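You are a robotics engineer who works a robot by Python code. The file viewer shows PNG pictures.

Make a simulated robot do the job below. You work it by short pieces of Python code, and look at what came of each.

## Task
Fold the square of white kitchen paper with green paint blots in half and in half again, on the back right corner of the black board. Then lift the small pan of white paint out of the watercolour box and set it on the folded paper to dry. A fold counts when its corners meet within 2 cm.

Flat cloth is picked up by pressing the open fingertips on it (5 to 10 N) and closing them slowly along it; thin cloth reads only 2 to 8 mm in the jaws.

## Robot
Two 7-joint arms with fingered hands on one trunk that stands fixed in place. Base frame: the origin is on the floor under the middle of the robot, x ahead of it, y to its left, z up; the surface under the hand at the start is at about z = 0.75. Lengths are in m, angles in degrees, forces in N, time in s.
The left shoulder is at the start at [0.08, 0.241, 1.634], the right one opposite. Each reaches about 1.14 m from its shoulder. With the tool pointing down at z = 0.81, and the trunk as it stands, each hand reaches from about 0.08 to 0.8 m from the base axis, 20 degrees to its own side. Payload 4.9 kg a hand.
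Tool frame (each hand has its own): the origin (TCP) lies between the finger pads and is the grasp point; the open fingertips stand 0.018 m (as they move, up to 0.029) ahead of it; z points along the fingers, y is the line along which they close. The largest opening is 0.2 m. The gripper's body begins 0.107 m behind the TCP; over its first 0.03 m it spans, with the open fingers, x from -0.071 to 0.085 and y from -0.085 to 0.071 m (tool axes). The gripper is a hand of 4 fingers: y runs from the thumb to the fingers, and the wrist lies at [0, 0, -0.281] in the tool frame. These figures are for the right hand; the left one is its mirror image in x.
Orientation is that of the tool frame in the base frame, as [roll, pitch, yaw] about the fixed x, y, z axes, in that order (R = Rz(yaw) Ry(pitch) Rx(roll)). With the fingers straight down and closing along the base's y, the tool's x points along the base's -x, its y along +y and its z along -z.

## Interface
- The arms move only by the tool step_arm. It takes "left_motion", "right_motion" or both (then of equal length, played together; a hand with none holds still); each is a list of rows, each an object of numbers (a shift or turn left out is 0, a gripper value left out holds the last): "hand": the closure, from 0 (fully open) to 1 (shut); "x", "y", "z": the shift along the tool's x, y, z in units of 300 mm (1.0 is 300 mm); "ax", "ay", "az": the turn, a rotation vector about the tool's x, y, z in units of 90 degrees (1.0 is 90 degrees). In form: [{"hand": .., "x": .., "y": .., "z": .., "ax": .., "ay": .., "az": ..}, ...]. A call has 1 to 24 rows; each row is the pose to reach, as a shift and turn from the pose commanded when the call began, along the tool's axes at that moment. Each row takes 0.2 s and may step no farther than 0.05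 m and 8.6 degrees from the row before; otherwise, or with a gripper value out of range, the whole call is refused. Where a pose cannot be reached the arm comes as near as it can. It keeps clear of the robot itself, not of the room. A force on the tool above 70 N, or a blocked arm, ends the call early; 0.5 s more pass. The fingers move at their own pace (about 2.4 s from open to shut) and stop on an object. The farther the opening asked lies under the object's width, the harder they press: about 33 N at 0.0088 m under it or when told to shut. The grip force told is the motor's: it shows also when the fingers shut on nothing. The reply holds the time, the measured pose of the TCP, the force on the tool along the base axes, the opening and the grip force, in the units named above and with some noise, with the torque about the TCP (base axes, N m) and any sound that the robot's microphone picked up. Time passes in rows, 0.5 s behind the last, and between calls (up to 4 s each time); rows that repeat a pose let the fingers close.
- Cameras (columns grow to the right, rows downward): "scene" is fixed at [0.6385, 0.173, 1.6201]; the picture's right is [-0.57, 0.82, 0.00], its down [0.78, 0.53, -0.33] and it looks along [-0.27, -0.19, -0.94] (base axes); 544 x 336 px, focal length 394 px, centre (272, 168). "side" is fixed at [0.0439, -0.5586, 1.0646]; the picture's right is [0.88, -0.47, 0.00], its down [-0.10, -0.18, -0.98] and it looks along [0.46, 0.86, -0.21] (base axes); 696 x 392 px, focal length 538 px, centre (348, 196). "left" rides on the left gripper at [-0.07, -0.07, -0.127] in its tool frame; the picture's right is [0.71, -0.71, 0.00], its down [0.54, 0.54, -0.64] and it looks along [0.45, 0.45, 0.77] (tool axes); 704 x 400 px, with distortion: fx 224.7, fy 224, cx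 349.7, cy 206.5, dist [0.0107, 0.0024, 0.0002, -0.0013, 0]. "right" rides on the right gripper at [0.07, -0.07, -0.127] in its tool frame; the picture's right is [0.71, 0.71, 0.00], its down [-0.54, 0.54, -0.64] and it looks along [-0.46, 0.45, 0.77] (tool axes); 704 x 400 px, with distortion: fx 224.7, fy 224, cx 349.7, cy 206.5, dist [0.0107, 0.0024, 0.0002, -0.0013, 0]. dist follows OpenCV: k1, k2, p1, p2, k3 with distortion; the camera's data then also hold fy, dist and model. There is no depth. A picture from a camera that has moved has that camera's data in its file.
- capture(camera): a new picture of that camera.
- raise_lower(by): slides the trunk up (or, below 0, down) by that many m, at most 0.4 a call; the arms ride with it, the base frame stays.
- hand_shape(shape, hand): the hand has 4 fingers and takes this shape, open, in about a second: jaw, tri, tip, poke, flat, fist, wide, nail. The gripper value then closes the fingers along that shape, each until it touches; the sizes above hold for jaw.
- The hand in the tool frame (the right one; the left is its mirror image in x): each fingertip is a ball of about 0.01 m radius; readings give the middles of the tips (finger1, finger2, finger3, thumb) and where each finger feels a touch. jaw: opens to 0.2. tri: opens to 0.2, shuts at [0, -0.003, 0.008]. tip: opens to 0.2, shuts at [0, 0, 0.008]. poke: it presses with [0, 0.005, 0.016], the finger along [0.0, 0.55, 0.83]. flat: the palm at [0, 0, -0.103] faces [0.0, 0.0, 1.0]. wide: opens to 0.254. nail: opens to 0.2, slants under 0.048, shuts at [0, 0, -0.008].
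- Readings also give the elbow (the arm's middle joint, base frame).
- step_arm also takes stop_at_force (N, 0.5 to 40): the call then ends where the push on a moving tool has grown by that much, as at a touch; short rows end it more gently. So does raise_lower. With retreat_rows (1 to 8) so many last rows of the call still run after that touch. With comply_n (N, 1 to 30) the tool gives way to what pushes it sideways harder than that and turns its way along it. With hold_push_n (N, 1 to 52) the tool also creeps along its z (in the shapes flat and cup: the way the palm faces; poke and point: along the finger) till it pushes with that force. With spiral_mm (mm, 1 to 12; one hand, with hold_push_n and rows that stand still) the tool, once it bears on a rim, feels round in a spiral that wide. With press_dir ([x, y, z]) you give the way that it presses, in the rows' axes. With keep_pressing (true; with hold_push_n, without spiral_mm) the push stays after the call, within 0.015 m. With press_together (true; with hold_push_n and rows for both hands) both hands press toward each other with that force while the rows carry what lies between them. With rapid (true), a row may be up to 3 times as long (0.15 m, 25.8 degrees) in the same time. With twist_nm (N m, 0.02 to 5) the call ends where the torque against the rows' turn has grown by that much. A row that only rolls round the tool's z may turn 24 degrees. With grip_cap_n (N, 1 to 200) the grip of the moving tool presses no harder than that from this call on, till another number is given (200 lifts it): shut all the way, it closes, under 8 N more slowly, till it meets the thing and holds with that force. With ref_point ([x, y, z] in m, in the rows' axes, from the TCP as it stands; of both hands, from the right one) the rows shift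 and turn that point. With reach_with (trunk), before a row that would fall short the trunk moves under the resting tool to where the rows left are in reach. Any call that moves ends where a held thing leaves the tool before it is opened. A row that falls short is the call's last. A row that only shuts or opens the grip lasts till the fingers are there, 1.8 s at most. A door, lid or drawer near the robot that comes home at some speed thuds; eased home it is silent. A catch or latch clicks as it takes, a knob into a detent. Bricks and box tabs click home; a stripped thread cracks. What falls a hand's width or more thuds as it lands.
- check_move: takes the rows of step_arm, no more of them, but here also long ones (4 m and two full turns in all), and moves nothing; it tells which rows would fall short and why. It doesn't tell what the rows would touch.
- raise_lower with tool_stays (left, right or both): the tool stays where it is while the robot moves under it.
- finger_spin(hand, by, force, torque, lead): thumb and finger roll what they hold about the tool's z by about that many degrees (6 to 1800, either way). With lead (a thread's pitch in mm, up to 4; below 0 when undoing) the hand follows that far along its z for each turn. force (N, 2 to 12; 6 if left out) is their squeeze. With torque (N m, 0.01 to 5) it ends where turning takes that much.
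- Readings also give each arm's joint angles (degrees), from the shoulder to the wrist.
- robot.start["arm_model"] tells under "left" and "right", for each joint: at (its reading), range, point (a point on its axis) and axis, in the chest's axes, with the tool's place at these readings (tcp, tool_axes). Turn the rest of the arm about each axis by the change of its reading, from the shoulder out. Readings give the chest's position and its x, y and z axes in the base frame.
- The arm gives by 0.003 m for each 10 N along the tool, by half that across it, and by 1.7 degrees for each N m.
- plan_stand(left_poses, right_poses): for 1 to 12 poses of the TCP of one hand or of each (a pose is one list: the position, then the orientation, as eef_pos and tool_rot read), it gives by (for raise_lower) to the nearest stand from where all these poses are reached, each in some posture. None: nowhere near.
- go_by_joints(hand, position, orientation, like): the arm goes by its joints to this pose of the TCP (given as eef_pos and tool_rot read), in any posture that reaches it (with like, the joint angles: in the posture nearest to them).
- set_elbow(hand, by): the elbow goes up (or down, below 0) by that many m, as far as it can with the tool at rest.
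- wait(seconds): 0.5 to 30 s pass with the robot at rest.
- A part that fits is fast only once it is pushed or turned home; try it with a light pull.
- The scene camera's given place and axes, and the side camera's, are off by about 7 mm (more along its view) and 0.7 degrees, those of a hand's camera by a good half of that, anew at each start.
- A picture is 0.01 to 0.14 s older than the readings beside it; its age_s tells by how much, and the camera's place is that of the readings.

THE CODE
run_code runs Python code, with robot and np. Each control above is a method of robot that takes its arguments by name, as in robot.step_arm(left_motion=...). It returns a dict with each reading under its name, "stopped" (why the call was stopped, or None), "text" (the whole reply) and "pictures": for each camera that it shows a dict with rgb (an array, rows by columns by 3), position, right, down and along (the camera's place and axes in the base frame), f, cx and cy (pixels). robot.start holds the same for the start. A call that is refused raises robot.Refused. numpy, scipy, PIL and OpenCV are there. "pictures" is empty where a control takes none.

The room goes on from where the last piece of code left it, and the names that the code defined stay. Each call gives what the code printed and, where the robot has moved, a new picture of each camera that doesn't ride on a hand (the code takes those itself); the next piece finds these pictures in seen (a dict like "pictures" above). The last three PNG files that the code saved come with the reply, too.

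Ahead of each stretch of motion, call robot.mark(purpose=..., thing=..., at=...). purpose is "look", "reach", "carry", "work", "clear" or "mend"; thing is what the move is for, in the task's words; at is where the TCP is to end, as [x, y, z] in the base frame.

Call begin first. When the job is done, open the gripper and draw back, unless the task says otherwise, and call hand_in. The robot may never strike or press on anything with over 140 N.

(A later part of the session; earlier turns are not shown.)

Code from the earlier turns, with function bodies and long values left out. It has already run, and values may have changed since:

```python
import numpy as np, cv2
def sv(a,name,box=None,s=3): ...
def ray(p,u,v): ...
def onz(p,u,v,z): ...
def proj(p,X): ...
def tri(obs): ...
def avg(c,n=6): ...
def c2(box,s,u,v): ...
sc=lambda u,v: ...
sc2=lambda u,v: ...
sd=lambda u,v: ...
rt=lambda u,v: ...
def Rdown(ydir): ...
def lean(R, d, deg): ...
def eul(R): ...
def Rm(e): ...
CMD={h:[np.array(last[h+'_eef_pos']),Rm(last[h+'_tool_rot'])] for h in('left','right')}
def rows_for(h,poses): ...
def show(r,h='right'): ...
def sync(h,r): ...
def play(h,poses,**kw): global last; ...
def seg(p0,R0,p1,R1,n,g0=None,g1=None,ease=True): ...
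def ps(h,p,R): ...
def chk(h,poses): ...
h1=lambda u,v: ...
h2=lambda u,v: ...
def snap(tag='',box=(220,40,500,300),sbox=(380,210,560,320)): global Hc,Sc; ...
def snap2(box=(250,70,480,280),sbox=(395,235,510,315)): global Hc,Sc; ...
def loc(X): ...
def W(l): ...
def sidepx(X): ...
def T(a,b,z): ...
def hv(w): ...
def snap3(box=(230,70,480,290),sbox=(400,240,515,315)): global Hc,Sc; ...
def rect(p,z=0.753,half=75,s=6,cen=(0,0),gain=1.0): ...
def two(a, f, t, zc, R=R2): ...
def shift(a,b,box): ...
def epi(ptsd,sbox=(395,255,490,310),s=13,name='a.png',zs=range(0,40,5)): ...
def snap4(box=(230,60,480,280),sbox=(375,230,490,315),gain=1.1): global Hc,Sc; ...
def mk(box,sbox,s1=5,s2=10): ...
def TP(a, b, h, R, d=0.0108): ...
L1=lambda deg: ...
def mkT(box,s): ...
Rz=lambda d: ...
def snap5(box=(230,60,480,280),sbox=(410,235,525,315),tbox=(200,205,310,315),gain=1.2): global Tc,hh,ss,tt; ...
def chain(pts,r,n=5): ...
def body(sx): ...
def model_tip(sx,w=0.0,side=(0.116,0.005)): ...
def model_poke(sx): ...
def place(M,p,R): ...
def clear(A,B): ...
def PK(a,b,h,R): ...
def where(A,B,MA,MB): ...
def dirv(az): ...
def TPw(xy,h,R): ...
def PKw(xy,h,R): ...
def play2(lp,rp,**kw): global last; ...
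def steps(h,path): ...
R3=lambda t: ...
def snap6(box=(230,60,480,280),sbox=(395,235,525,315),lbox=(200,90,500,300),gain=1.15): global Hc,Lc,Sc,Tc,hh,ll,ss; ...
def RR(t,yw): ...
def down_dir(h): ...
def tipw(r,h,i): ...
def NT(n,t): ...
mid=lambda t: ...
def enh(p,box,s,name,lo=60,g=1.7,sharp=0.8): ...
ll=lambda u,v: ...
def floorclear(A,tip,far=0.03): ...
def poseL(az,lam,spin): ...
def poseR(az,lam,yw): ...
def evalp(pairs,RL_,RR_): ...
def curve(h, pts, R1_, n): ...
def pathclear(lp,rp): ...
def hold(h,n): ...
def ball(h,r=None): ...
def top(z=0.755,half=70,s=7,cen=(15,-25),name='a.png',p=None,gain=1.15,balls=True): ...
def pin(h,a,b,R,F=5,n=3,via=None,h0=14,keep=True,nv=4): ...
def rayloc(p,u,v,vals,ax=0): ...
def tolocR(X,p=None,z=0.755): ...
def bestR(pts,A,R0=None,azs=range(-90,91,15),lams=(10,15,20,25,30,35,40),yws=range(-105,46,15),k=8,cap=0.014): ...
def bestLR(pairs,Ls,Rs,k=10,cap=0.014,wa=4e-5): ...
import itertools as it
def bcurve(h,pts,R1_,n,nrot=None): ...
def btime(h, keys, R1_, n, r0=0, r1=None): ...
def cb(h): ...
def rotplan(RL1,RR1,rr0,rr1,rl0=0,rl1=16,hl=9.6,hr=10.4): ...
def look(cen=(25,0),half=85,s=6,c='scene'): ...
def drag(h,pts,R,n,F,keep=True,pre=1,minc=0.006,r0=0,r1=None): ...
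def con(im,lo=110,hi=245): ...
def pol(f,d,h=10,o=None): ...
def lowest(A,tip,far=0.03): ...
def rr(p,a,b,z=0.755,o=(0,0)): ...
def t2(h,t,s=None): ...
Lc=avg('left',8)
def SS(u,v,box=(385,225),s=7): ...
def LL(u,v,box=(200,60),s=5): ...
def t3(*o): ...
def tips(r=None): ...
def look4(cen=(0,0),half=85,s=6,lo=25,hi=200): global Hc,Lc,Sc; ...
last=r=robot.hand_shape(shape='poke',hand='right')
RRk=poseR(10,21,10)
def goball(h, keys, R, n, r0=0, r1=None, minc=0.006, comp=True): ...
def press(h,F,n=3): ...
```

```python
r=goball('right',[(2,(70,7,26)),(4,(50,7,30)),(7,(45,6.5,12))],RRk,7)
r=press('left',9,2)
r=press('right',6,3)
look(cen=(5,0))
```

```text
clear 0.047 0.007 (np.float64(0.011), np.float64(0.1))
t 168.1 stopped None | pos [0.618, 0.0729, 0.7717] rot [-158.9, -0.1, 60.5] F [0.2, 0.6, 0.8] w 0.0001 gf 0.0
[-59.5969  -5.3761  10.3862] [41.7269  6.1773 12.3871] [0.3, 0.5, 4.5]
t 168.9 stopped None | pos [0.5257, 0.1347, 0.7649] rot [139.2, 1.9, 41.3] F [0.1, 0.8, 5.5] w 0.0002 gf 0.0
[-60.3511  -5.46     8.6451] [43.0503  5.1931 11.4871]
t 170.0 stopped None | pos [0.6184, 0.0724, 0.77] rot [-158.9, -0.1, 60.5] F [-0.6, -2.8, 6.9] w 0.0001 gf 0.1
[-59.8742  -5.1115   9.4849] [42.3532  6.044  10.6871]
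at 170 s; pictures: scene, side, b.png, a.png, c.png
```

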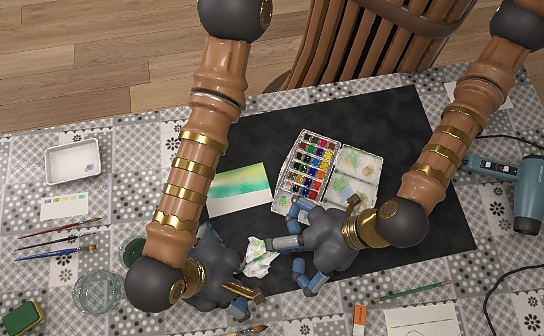

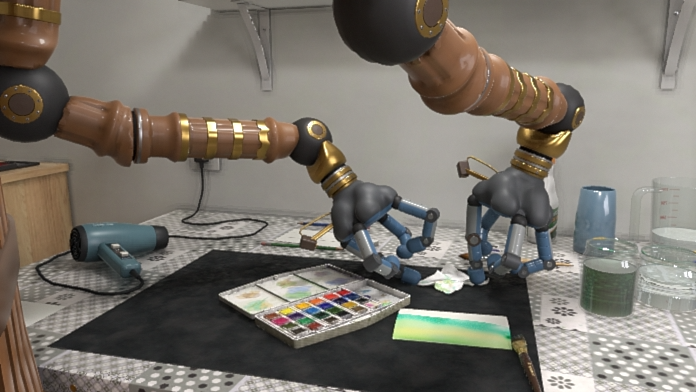

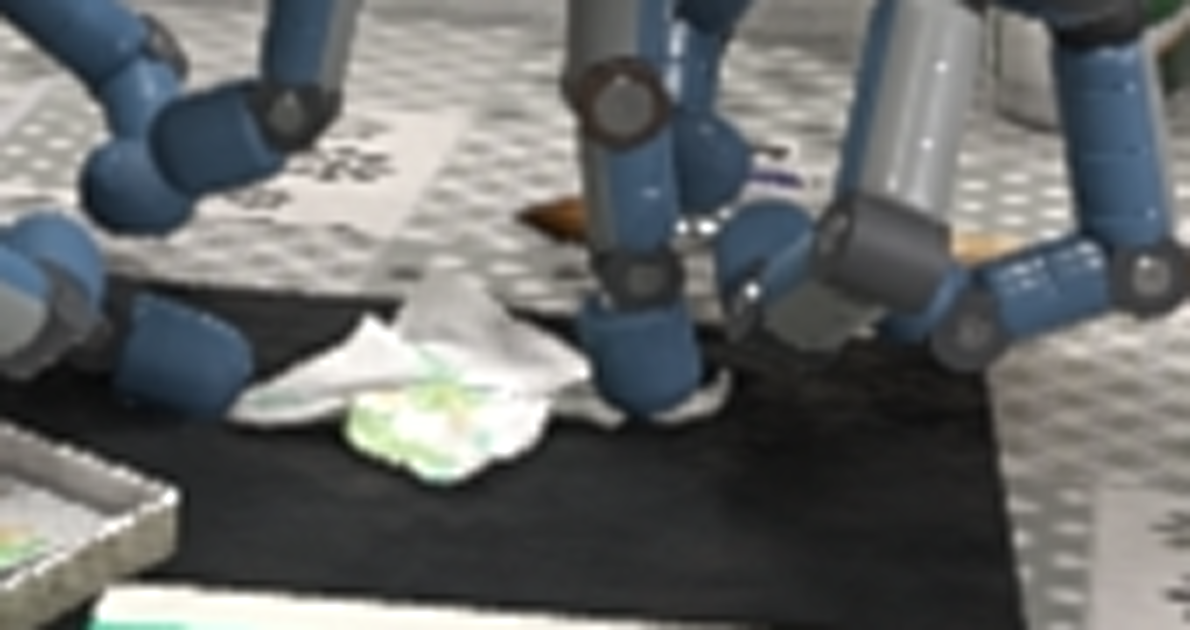

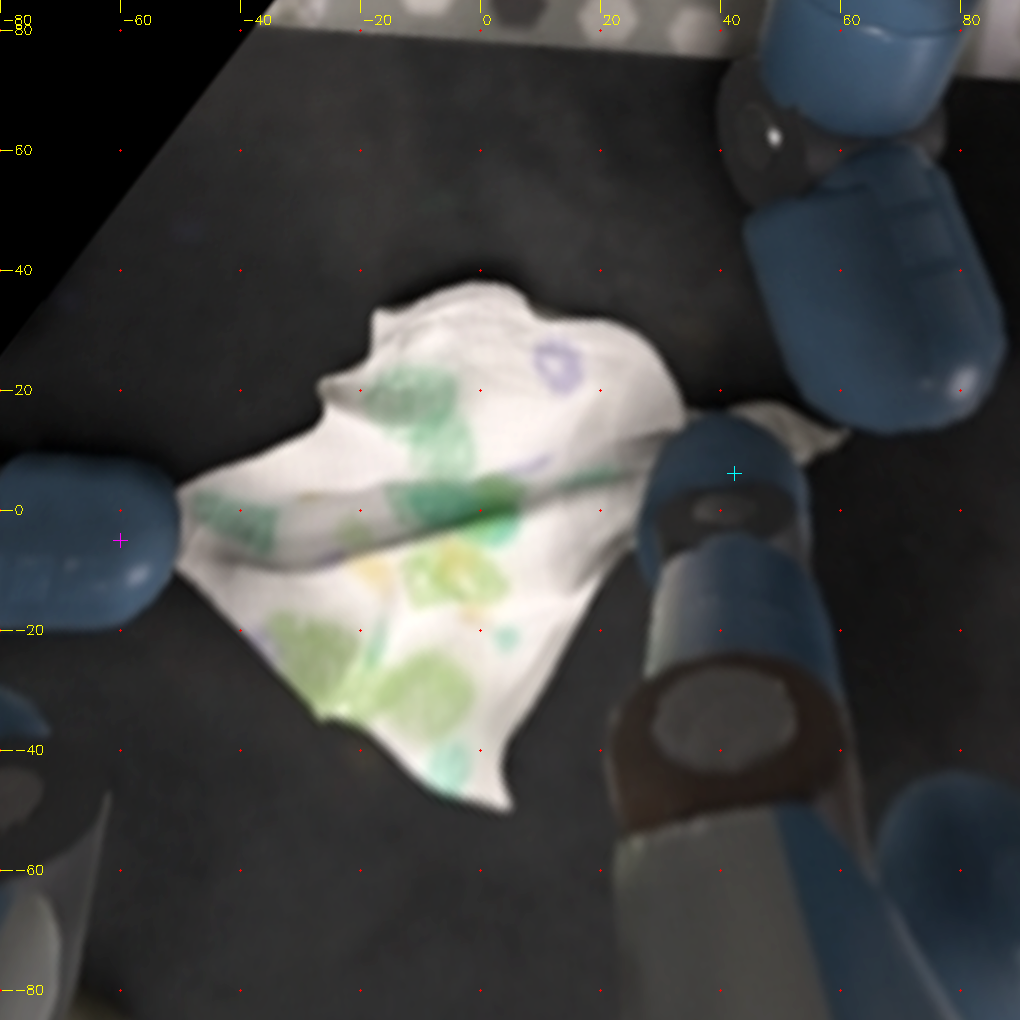

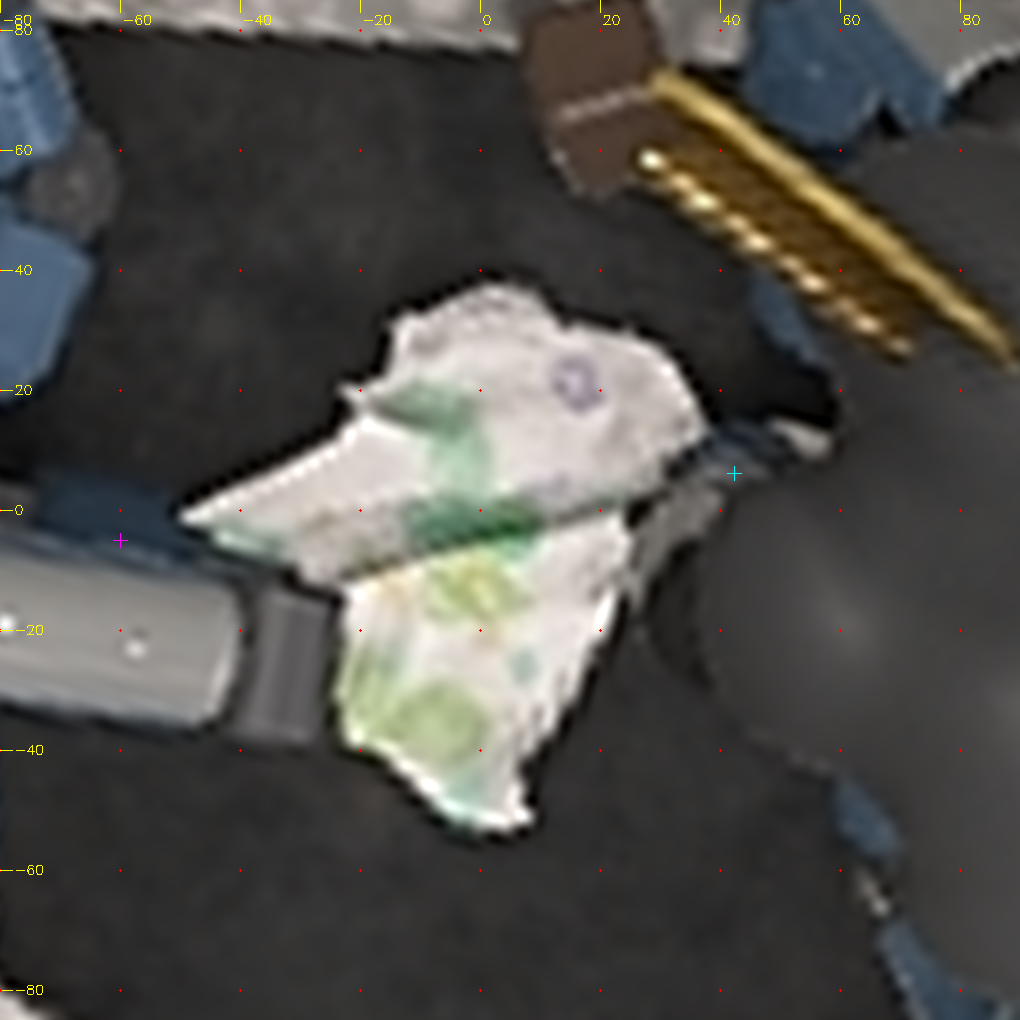

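```python
r=drag('right',[(57,8)],RRk,6,6,pre=0)
print([l for l in r['text'].split('\n') if 'force' in l])
look(cen=(5,0))
```

```text
clear 0.047 0.006 (np.float64(0.003), np.float64(0.0))
t 171.7 stopped None | pos [0.6303, 0.066, 0.769] rot [-158.9, 0.0, 61.2] F [-2.9, 1.7, 6.1] w 0.0001 gf 0.0
[-59.2285  -4.1984   9.9844] [55.6212  8.5892  9.687 ] [1.2, -0.2, 8.7] 
['left_ft_force: [1.2, -0.2, 8.7]', 'left_finger_force: 0.1', 'right_ft_force: [-2.9, 1.7, 6.1]', 'right_finger_force: 0.0']
at 172 s; pictures: scene, side, b.png, a.png, c.png
```

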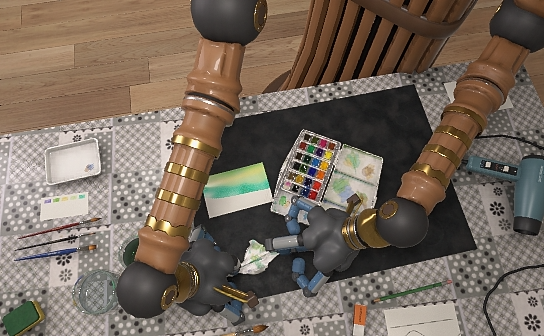

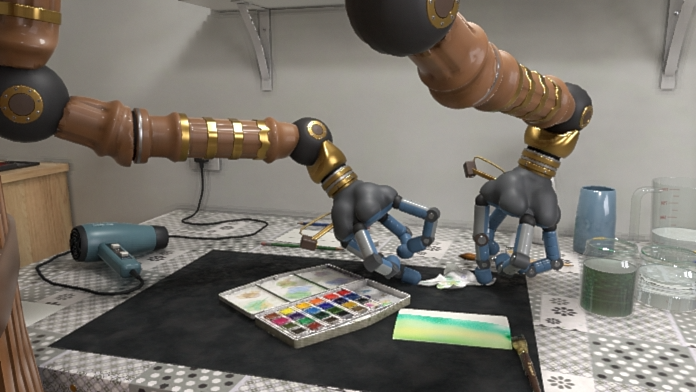

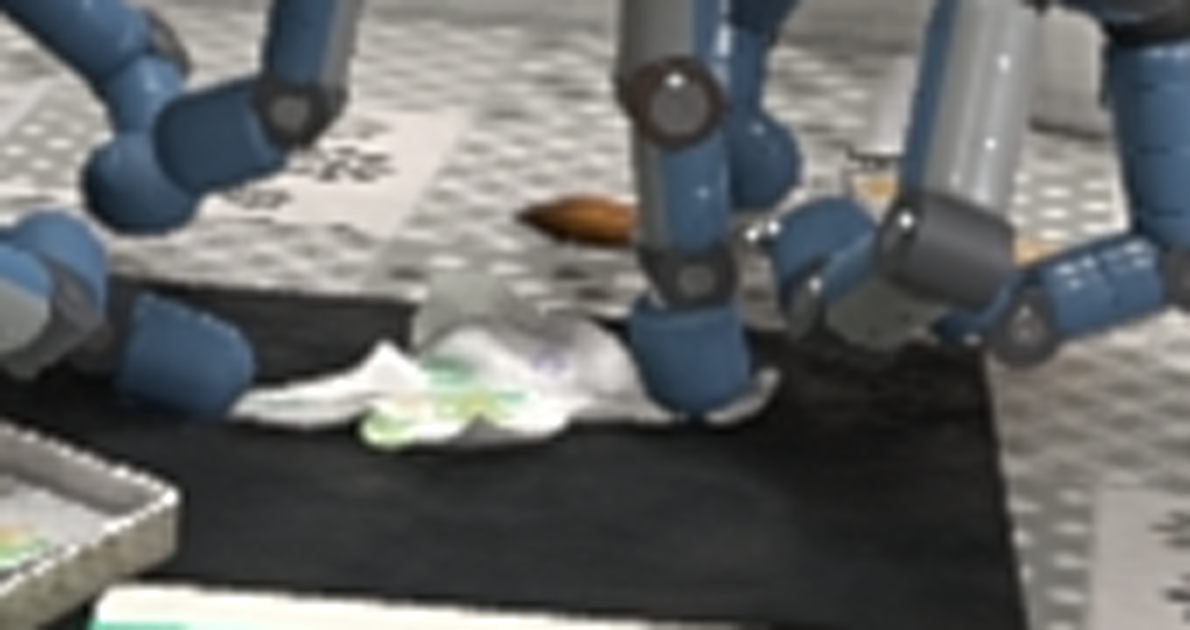

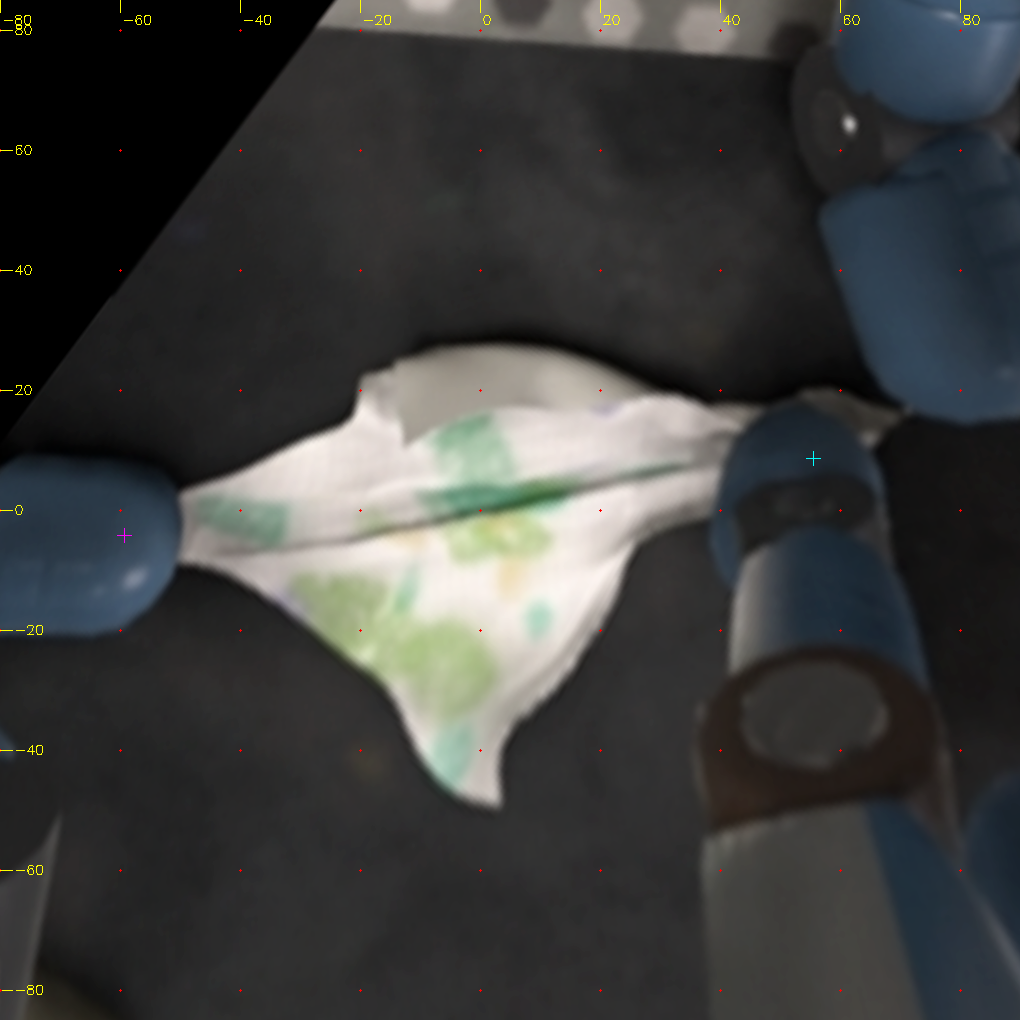

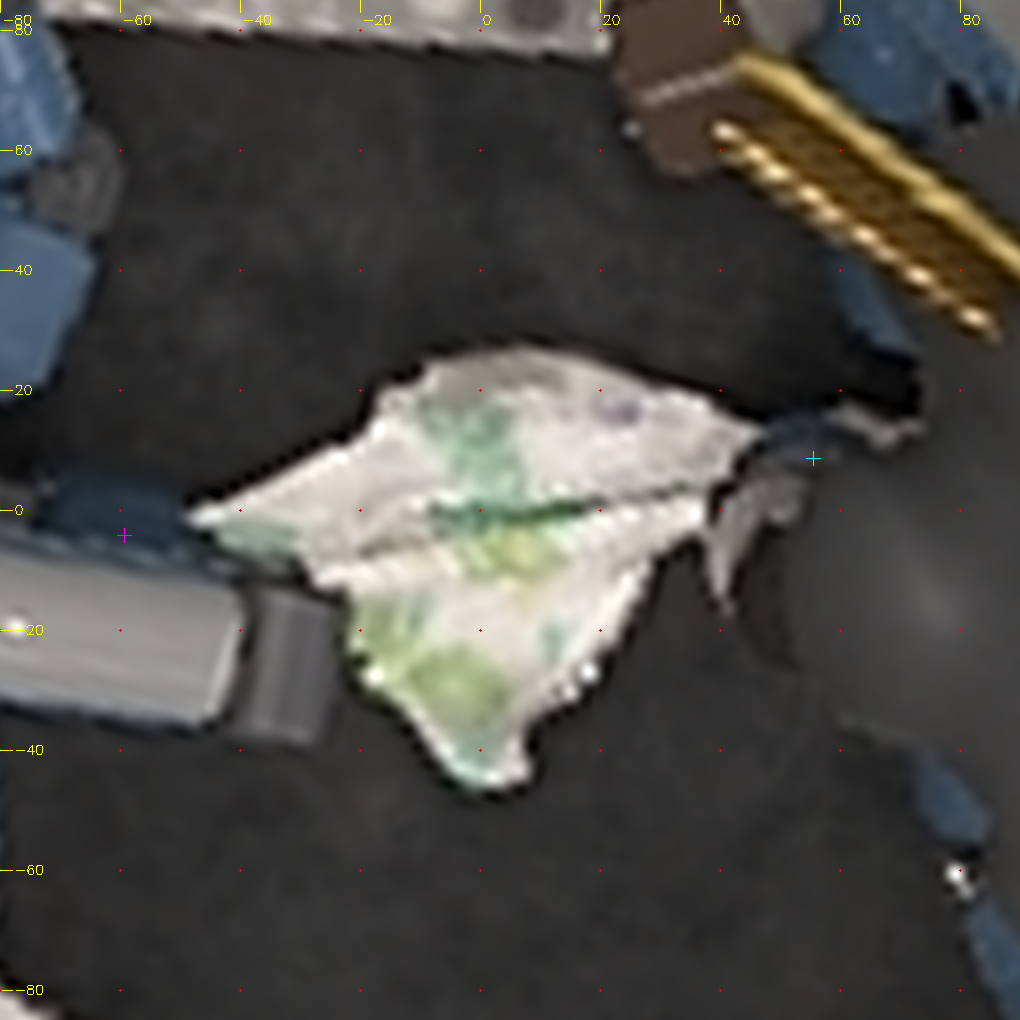

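```python
RRm=poseR(-5,20,0)
robot.mark(purpose='mend',thing='kitchen paper: pull the front left edge straight',at=[float(x) for x in PK(14,-70,10,RRm)])
r=goball('right',[(2,(55,5,32)),(5,(25,-30,50)),(7,(10,-46,48))],RRm,7)
look(cen=(5,-5))
```

```text
clear 0.029 0.006 (np.float64(0.02), np.float64(1.8))
t 173.6 stopped None | pos [0.5597, 0.0534, 0.8067] rot [-160.3, -1.4, 50.5] F [-0.2, 0.5, 0.2] w 0.0001 gf 0.0
[-57.3251  -4.0901  11.1539] [  9.1461 -45.2134  47.3275] [1.0, -0.4, 10.4]
at 174 s; pictures: scene, side, b.png, a.png, c.png
```

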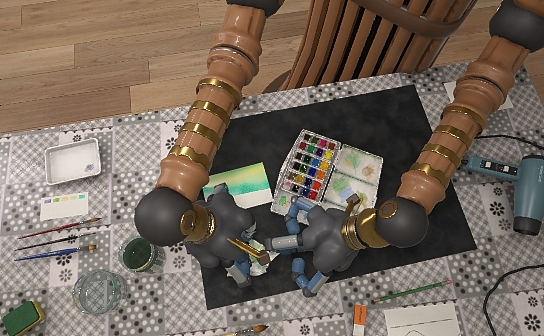

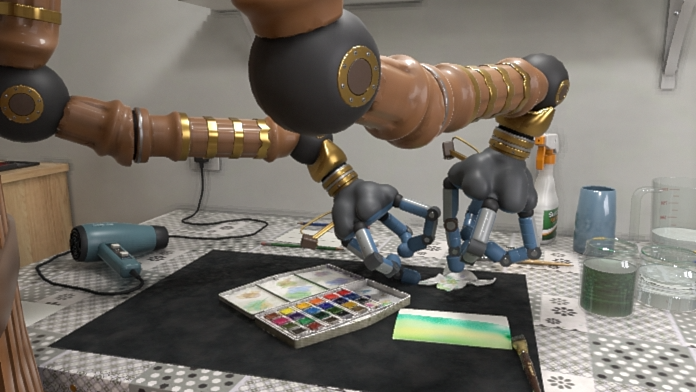

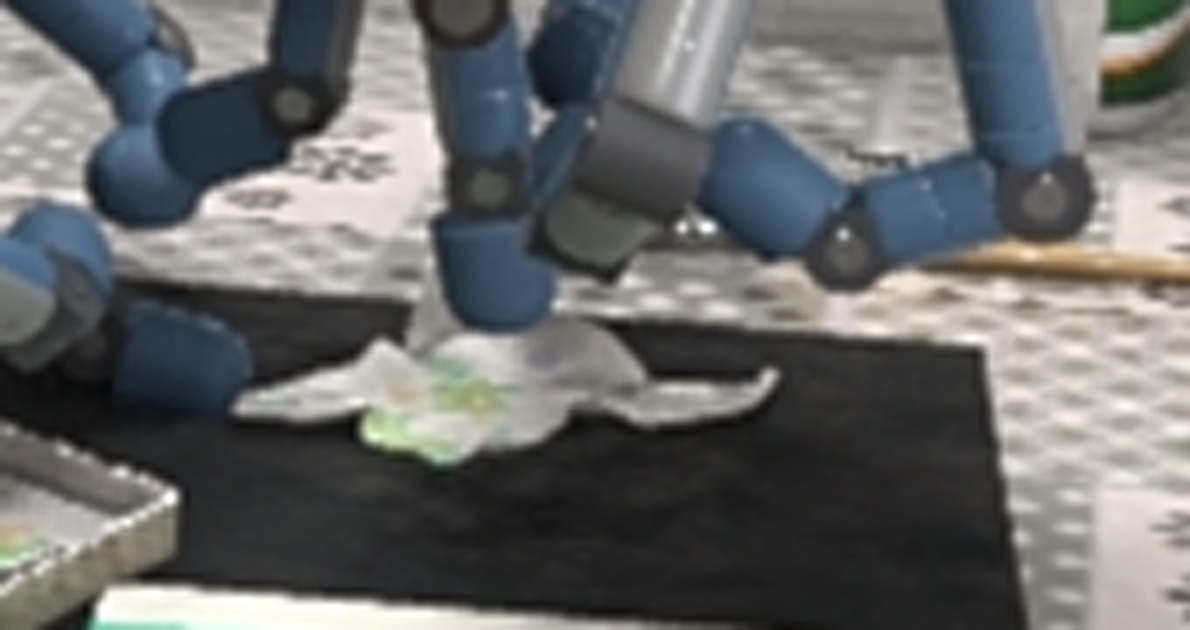

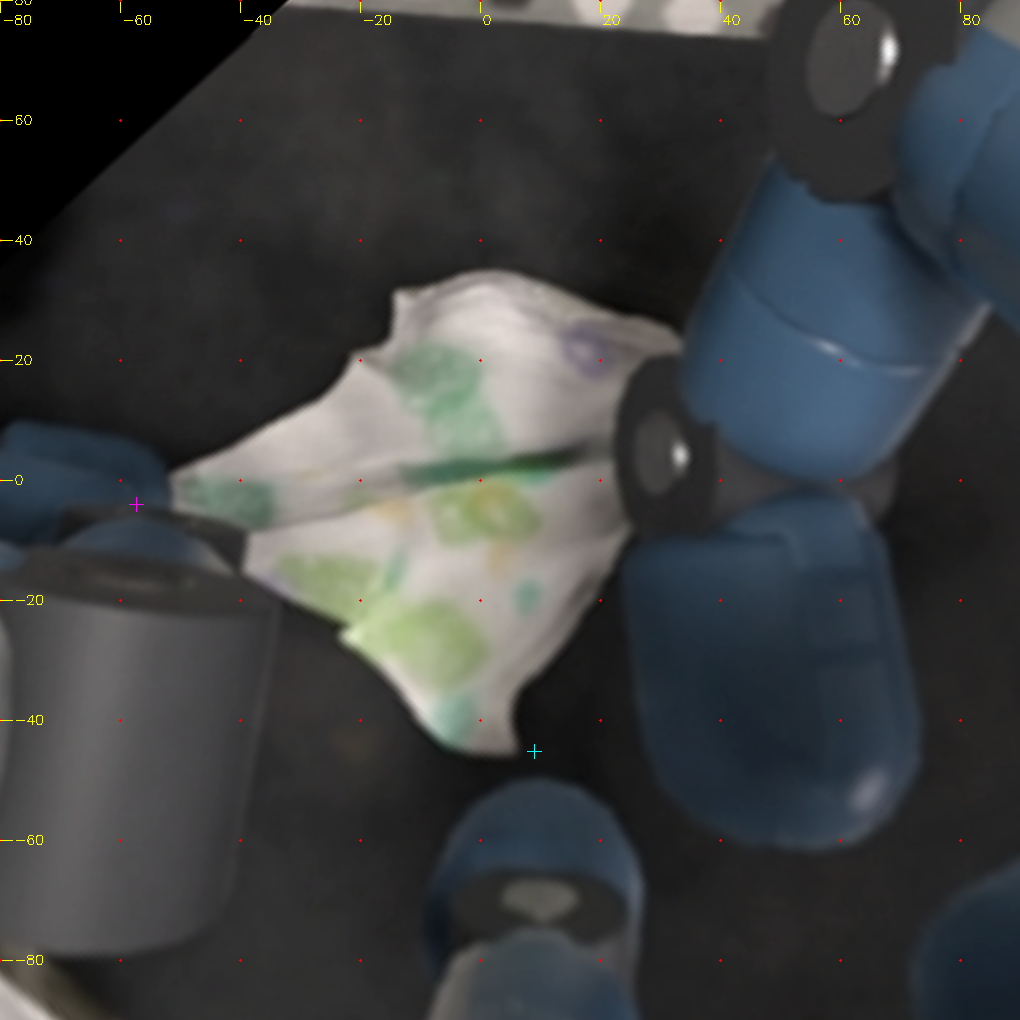

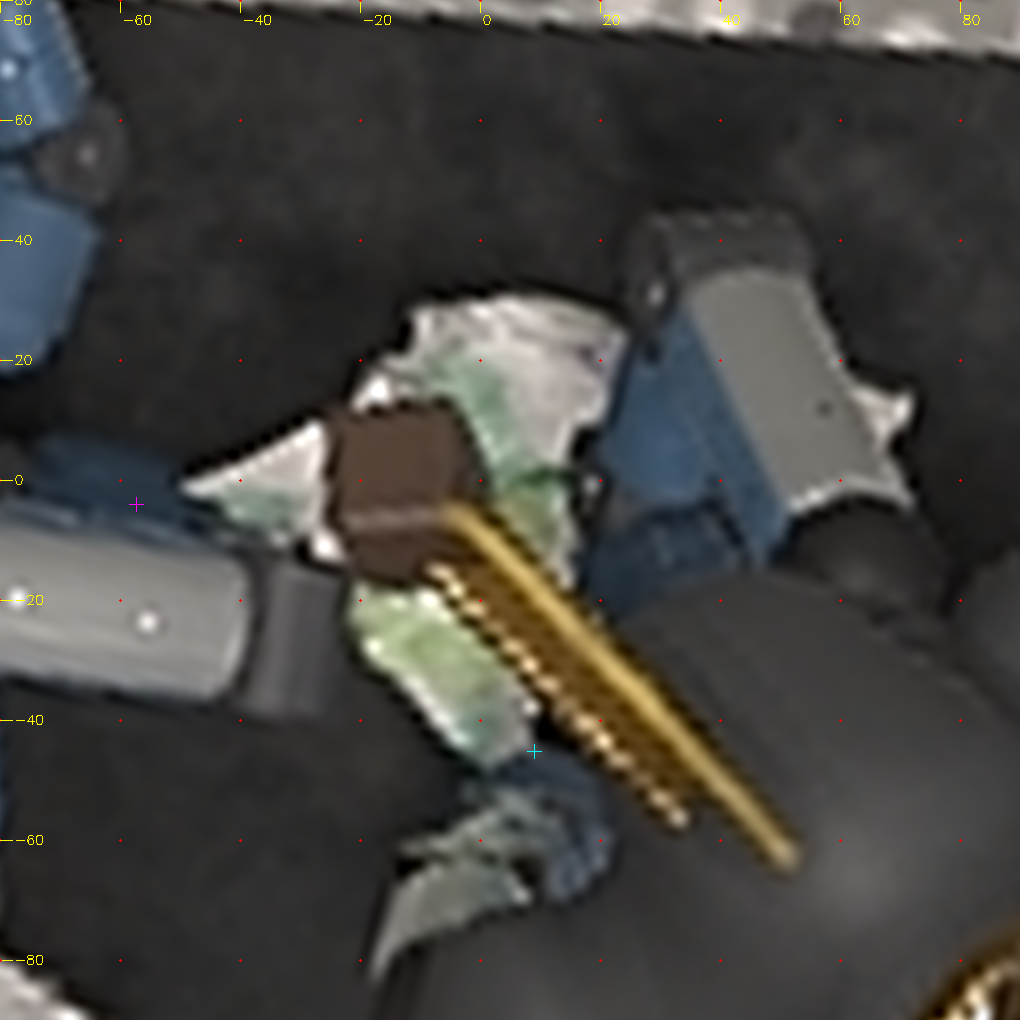

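```python
r=goball('right',[(2,(0,-39,30)),(4,(0,-39,12))],RRm,4)
r=press('right',7,3)
b=ball('right');l=ball('left');u=(b-l)[:2];d=np.linalg.norm(u);u/=d;print(d)
c=cb('right')[:2]+u*(86-d)
r=drag('right',[c],RRm,7,7,pre=0)
look(cen=(5,-5))
```

```text
clear 0.02 0.006 (np.float64(0.012), np.float64(0.0))
t 174.9 stopped None | pos [0.5553, 0.0638, 0.7712] rot [-160.3, -1.3, 50.3] F [0.4, 0.1, -0.2] w 0.0001 gf 0.1
[-58.8766  -3.9977   9.8046] [ -0.8474 -39.9608  11.827 ] [0.6, -0.1, 8.9]
t 176.0 stopped None | pos [0.5525, 0.0639, 0.7694] rot [-160.2, -1.4, 50.4] F [-1.8, -1.4, 9.4] w 0.0001 gf 0.2
[-58.9373  -3.482    8.8676] [ -3.09   -41.6495  10.0319]
67.64376659892939
clear 0.023 0.006 (np.float64(0.003), np.float64(0.1))
t 177.9 stopped None | pos [0.5598, 0.0489, 0.7682] rot [-160.0, -2.1, 50.4] F [-0.7, 3.0, 9.4] w 0.0001 gf 0.0
[-58.6756  -3.8214   8.7753] [ 10.8333 -48.3848   7.5852] [1.1, -1.6, 8.8]
at 178 s; pictures: scene, side, b.png, a.png, c.png
```

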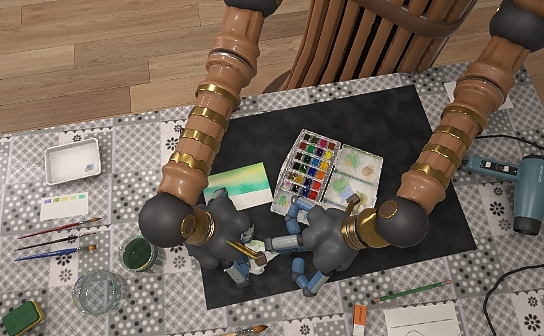

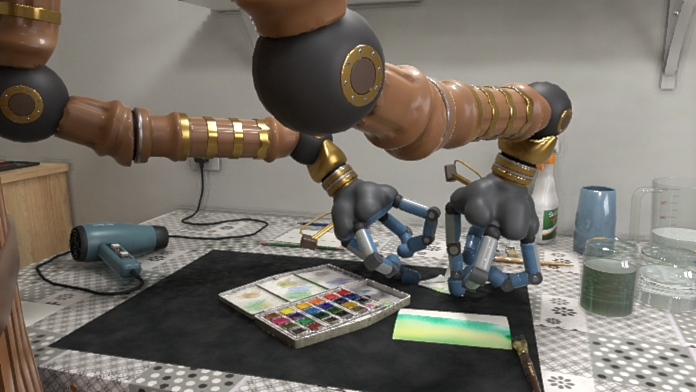

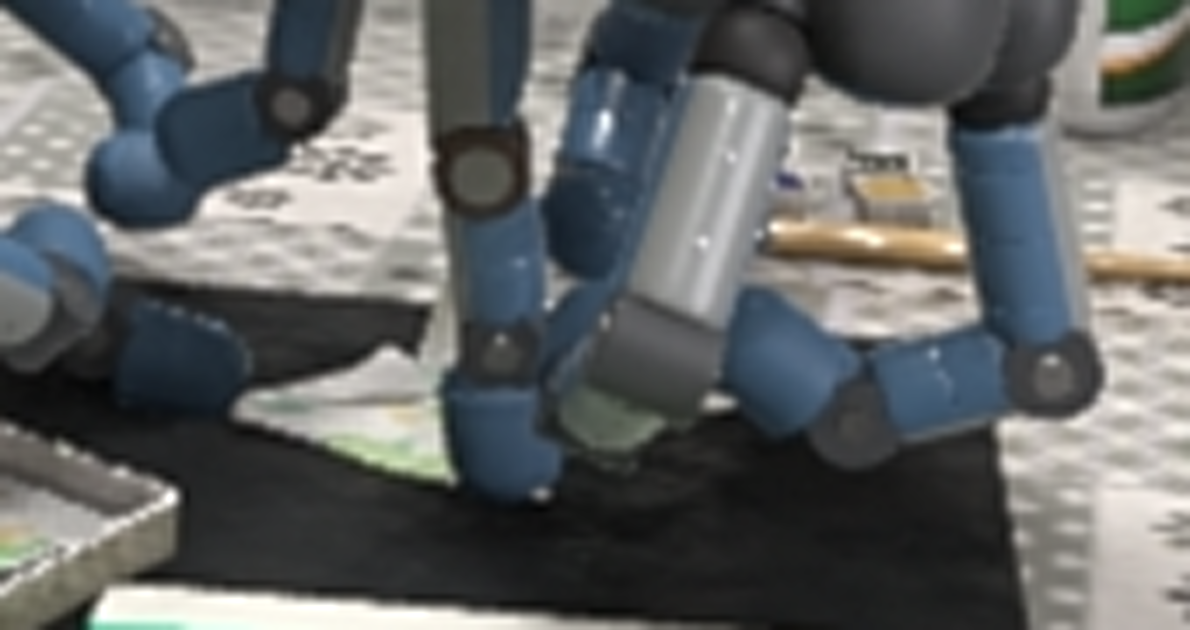

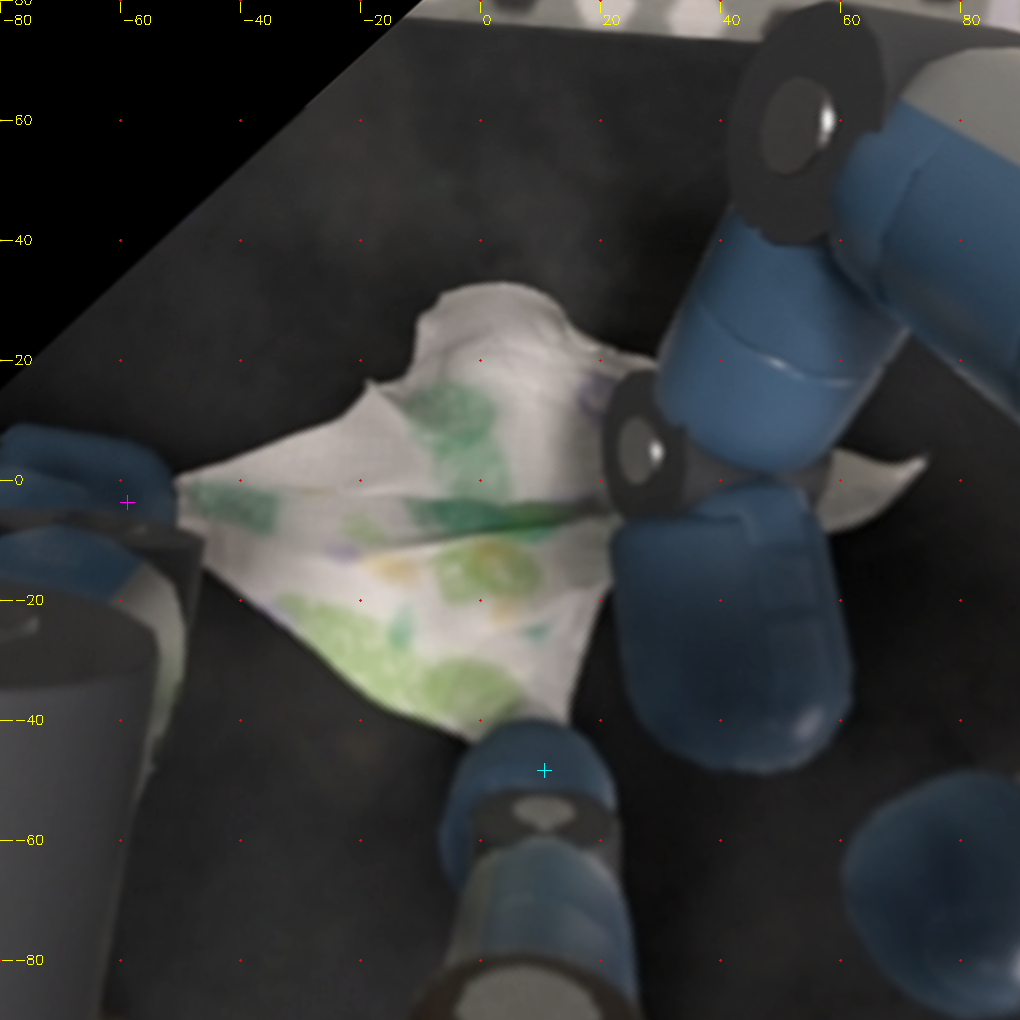

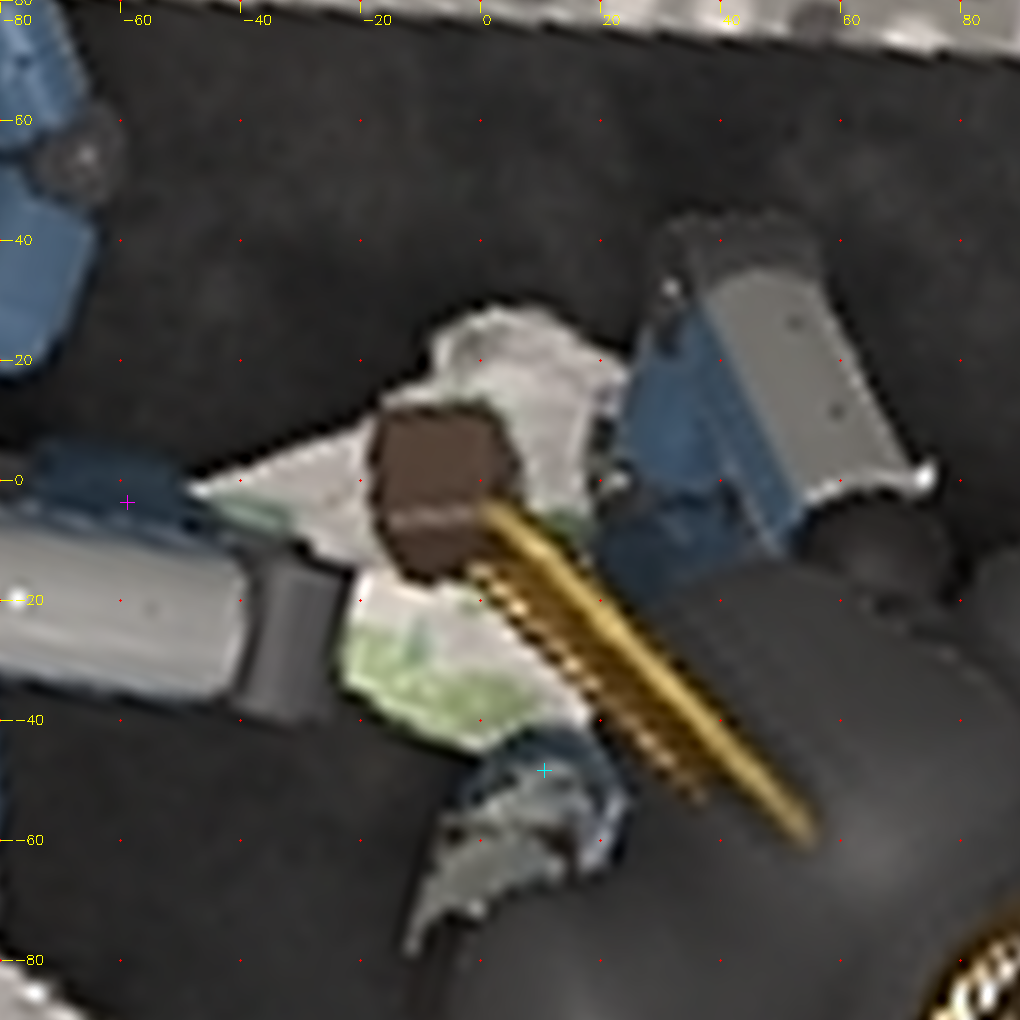

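```python
b=ball('right');l=ball('left');u=(b-l)[:2];d=np.linalg.norm(u);u/=d;print(d)
c=cb('right')[:2]+u*10
r=drag('right',[c],RRm,5,9,pre=0)
print([l for l in r['text'].split('\n') if 'force' in l]); print(np.linalg.norm((ball('right')-ball('left'))[:2]))
look(cen=(5,-5))
```

```text
82.56747404625499
clear 0.037 0.006 (np.float64(0.002), np.float64(0.1))
t 179.3 stopped None | pos [0.5634, 0.0411, 0.7695] rot [-160.0, -1.8, 49.9] F [-0.3, 4.8, 9.7] w 0.0001 gf 0.1
[-58.4162  -5.2398  10.3917] [ 17.1687 -52.4663  10.0179] [0.9, -2.2, 8.2] 
['left_ft_force: [0.9, -2.2, 8.2]', 'left_finger_force: 0.0', 'right_ft_force: [-0.3, 4.8, 9.7]', 'right_finger_force: 0.1']
89.12583316988876
at 179 s; pictures: scene, side, b.png, a.png, c.png
```

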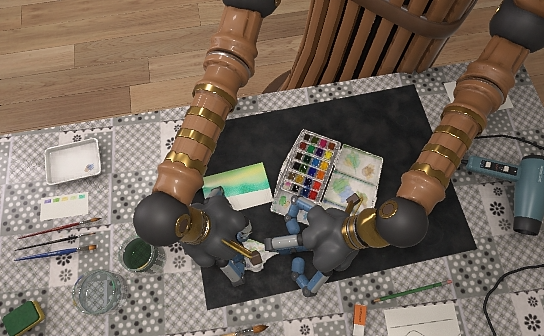

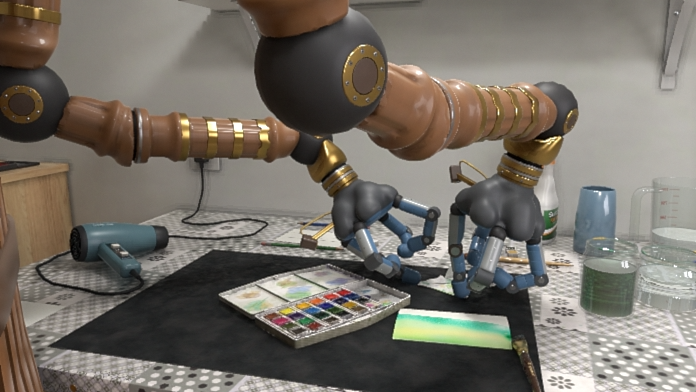

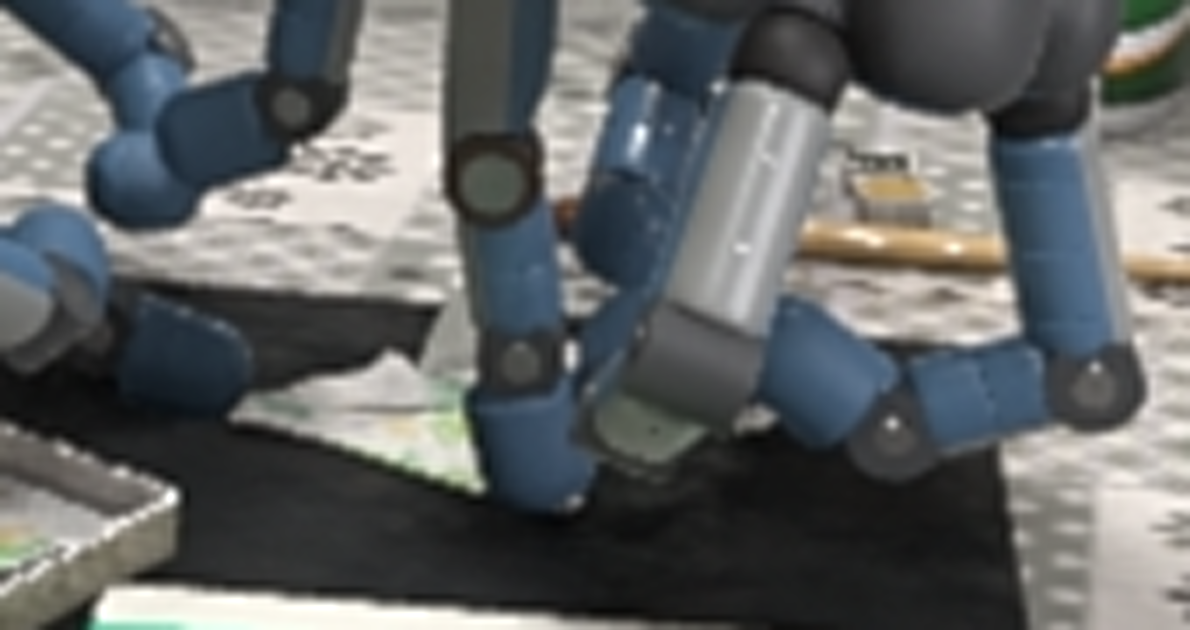

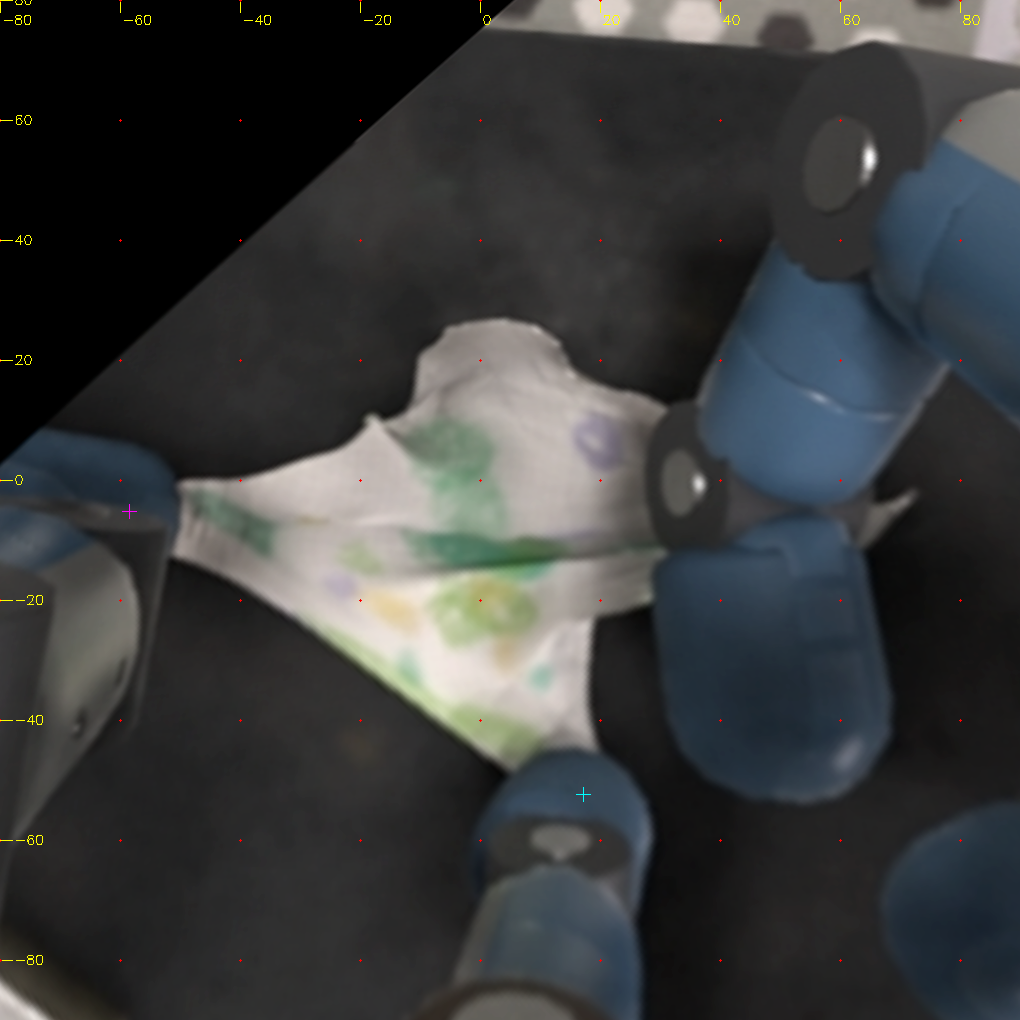

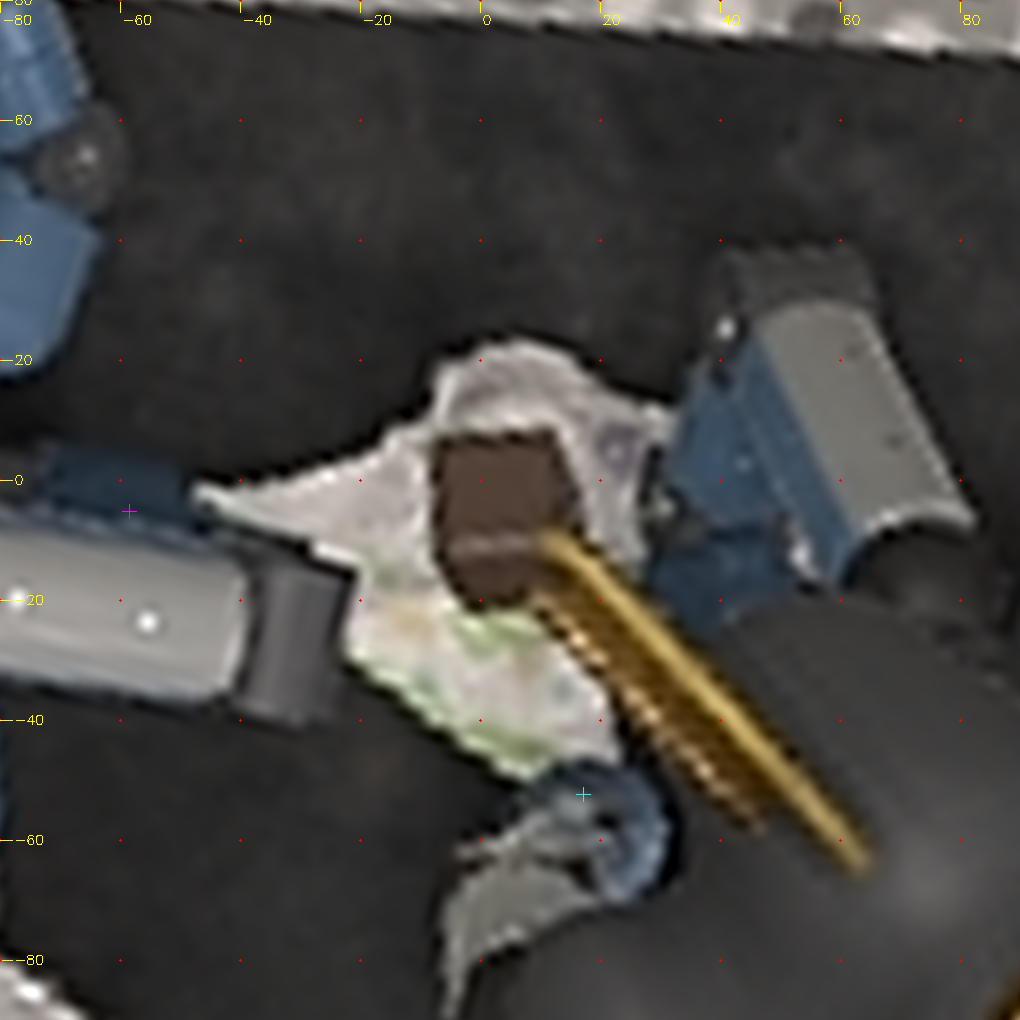

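```python
pr=tuple(cb('right')[:2])+(10,)
res=bestLR([((-25,0,45),pr),((2,3,45),pr),((2,3,14),pr),((0,22,13),pr),((-2,60,10),pr)],list(it.product((135,150,165,180),(38,42),(0,15,30))),list(it.product((-70,-45,-20,0),(20,25,30),(-45,-30,-15,0))),k=8)
```

```text
0.0127 0.017 0.008 0.006 (165, 42, 15) (-45, 30, -15) 9 21 11 11
0.0127 0.015 0.01 0.006 (165, 38, 15) (-45, 30, -15) 10 21 11 11
0.0126 0.016 0.008 0.006 (150, 42, 15) (-45, 30, -15) 12 21 11 11
0.0125 0.015 0.006 0.012 (150, 42, 30) (-45, 25, -15) 17 19 14 7
0.0124 0.02 0.006 0.006 (150, 42, 30) (-45, 30, -15) 17 21 11 11
0.0124 0.016 0.009 0.006 (150, 38, 30) (-45, 30, -15) 17 21 11 11
0.0123 0.019 0.008 0.006 (165, 42, 15) (0, 30, -30) 9 31 0 -15
0.0123 0.014 0.01 0.006 (165, 38, 15) (0, 30, -30) 10 31 0 -15
at 179 s; pictures: none, as the robot has not moved
```

```python
RLj=poseL(163,41,15);RRn=poseR(-45,28,-15)
br=cb('right')+np.array([0,0,0.8])
lp=btime('left',[(2,(-57,-4,32)),(5,(-28,0,50)),(8,(0,2,48))],RLj,8,1,7)
rp=btime('right',[(8,br)],RRn,8,0,4)
pc=pathclear(lp,rp);print(pc)
robot.mark(purpose='mend',thing='kitchen paper: lay out the back corner',at=[float(x) for x in PK(0,55,10,RLj)])
assert pc[0].min()>0.006 and pc[1].min()>0.002
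r=play2(lp,rp);print(ball('left'),ball('right'));look(cen=(5,-5),c='left');sv(con(Lc['rgb'],20,230),'c.png',(270,110,430,270),6)
```

```text
(array([0.034, 0.031, 0.027, 0.023, 0.017, 0.015, 0.015, 0.016]), array([0.014, 0.012, 0.011, 0.009, 0.009, 0.009, 0.009, 0.009]))
t 181.5 stopped None | pos [0.5765, 0.1016, 0.8035] rot [140.2, 9.5, 44.9] F [-0.7, 0.2, -0.3] w 0.0002 gf 0.1
t 181.5 stopped None | pos [0.5617, 0.0345, 0.7694] rot [-155.6, -13.4, 33.0] F [-1.7, -1.7, 9.0] w 0.0001 gf 0.1
[-0.8819  0.9825 45.2826] [ 25.7545 -57.5841  10.3264]
at 182 s; pictures: scene, side, b.png, a.png, c.png
```

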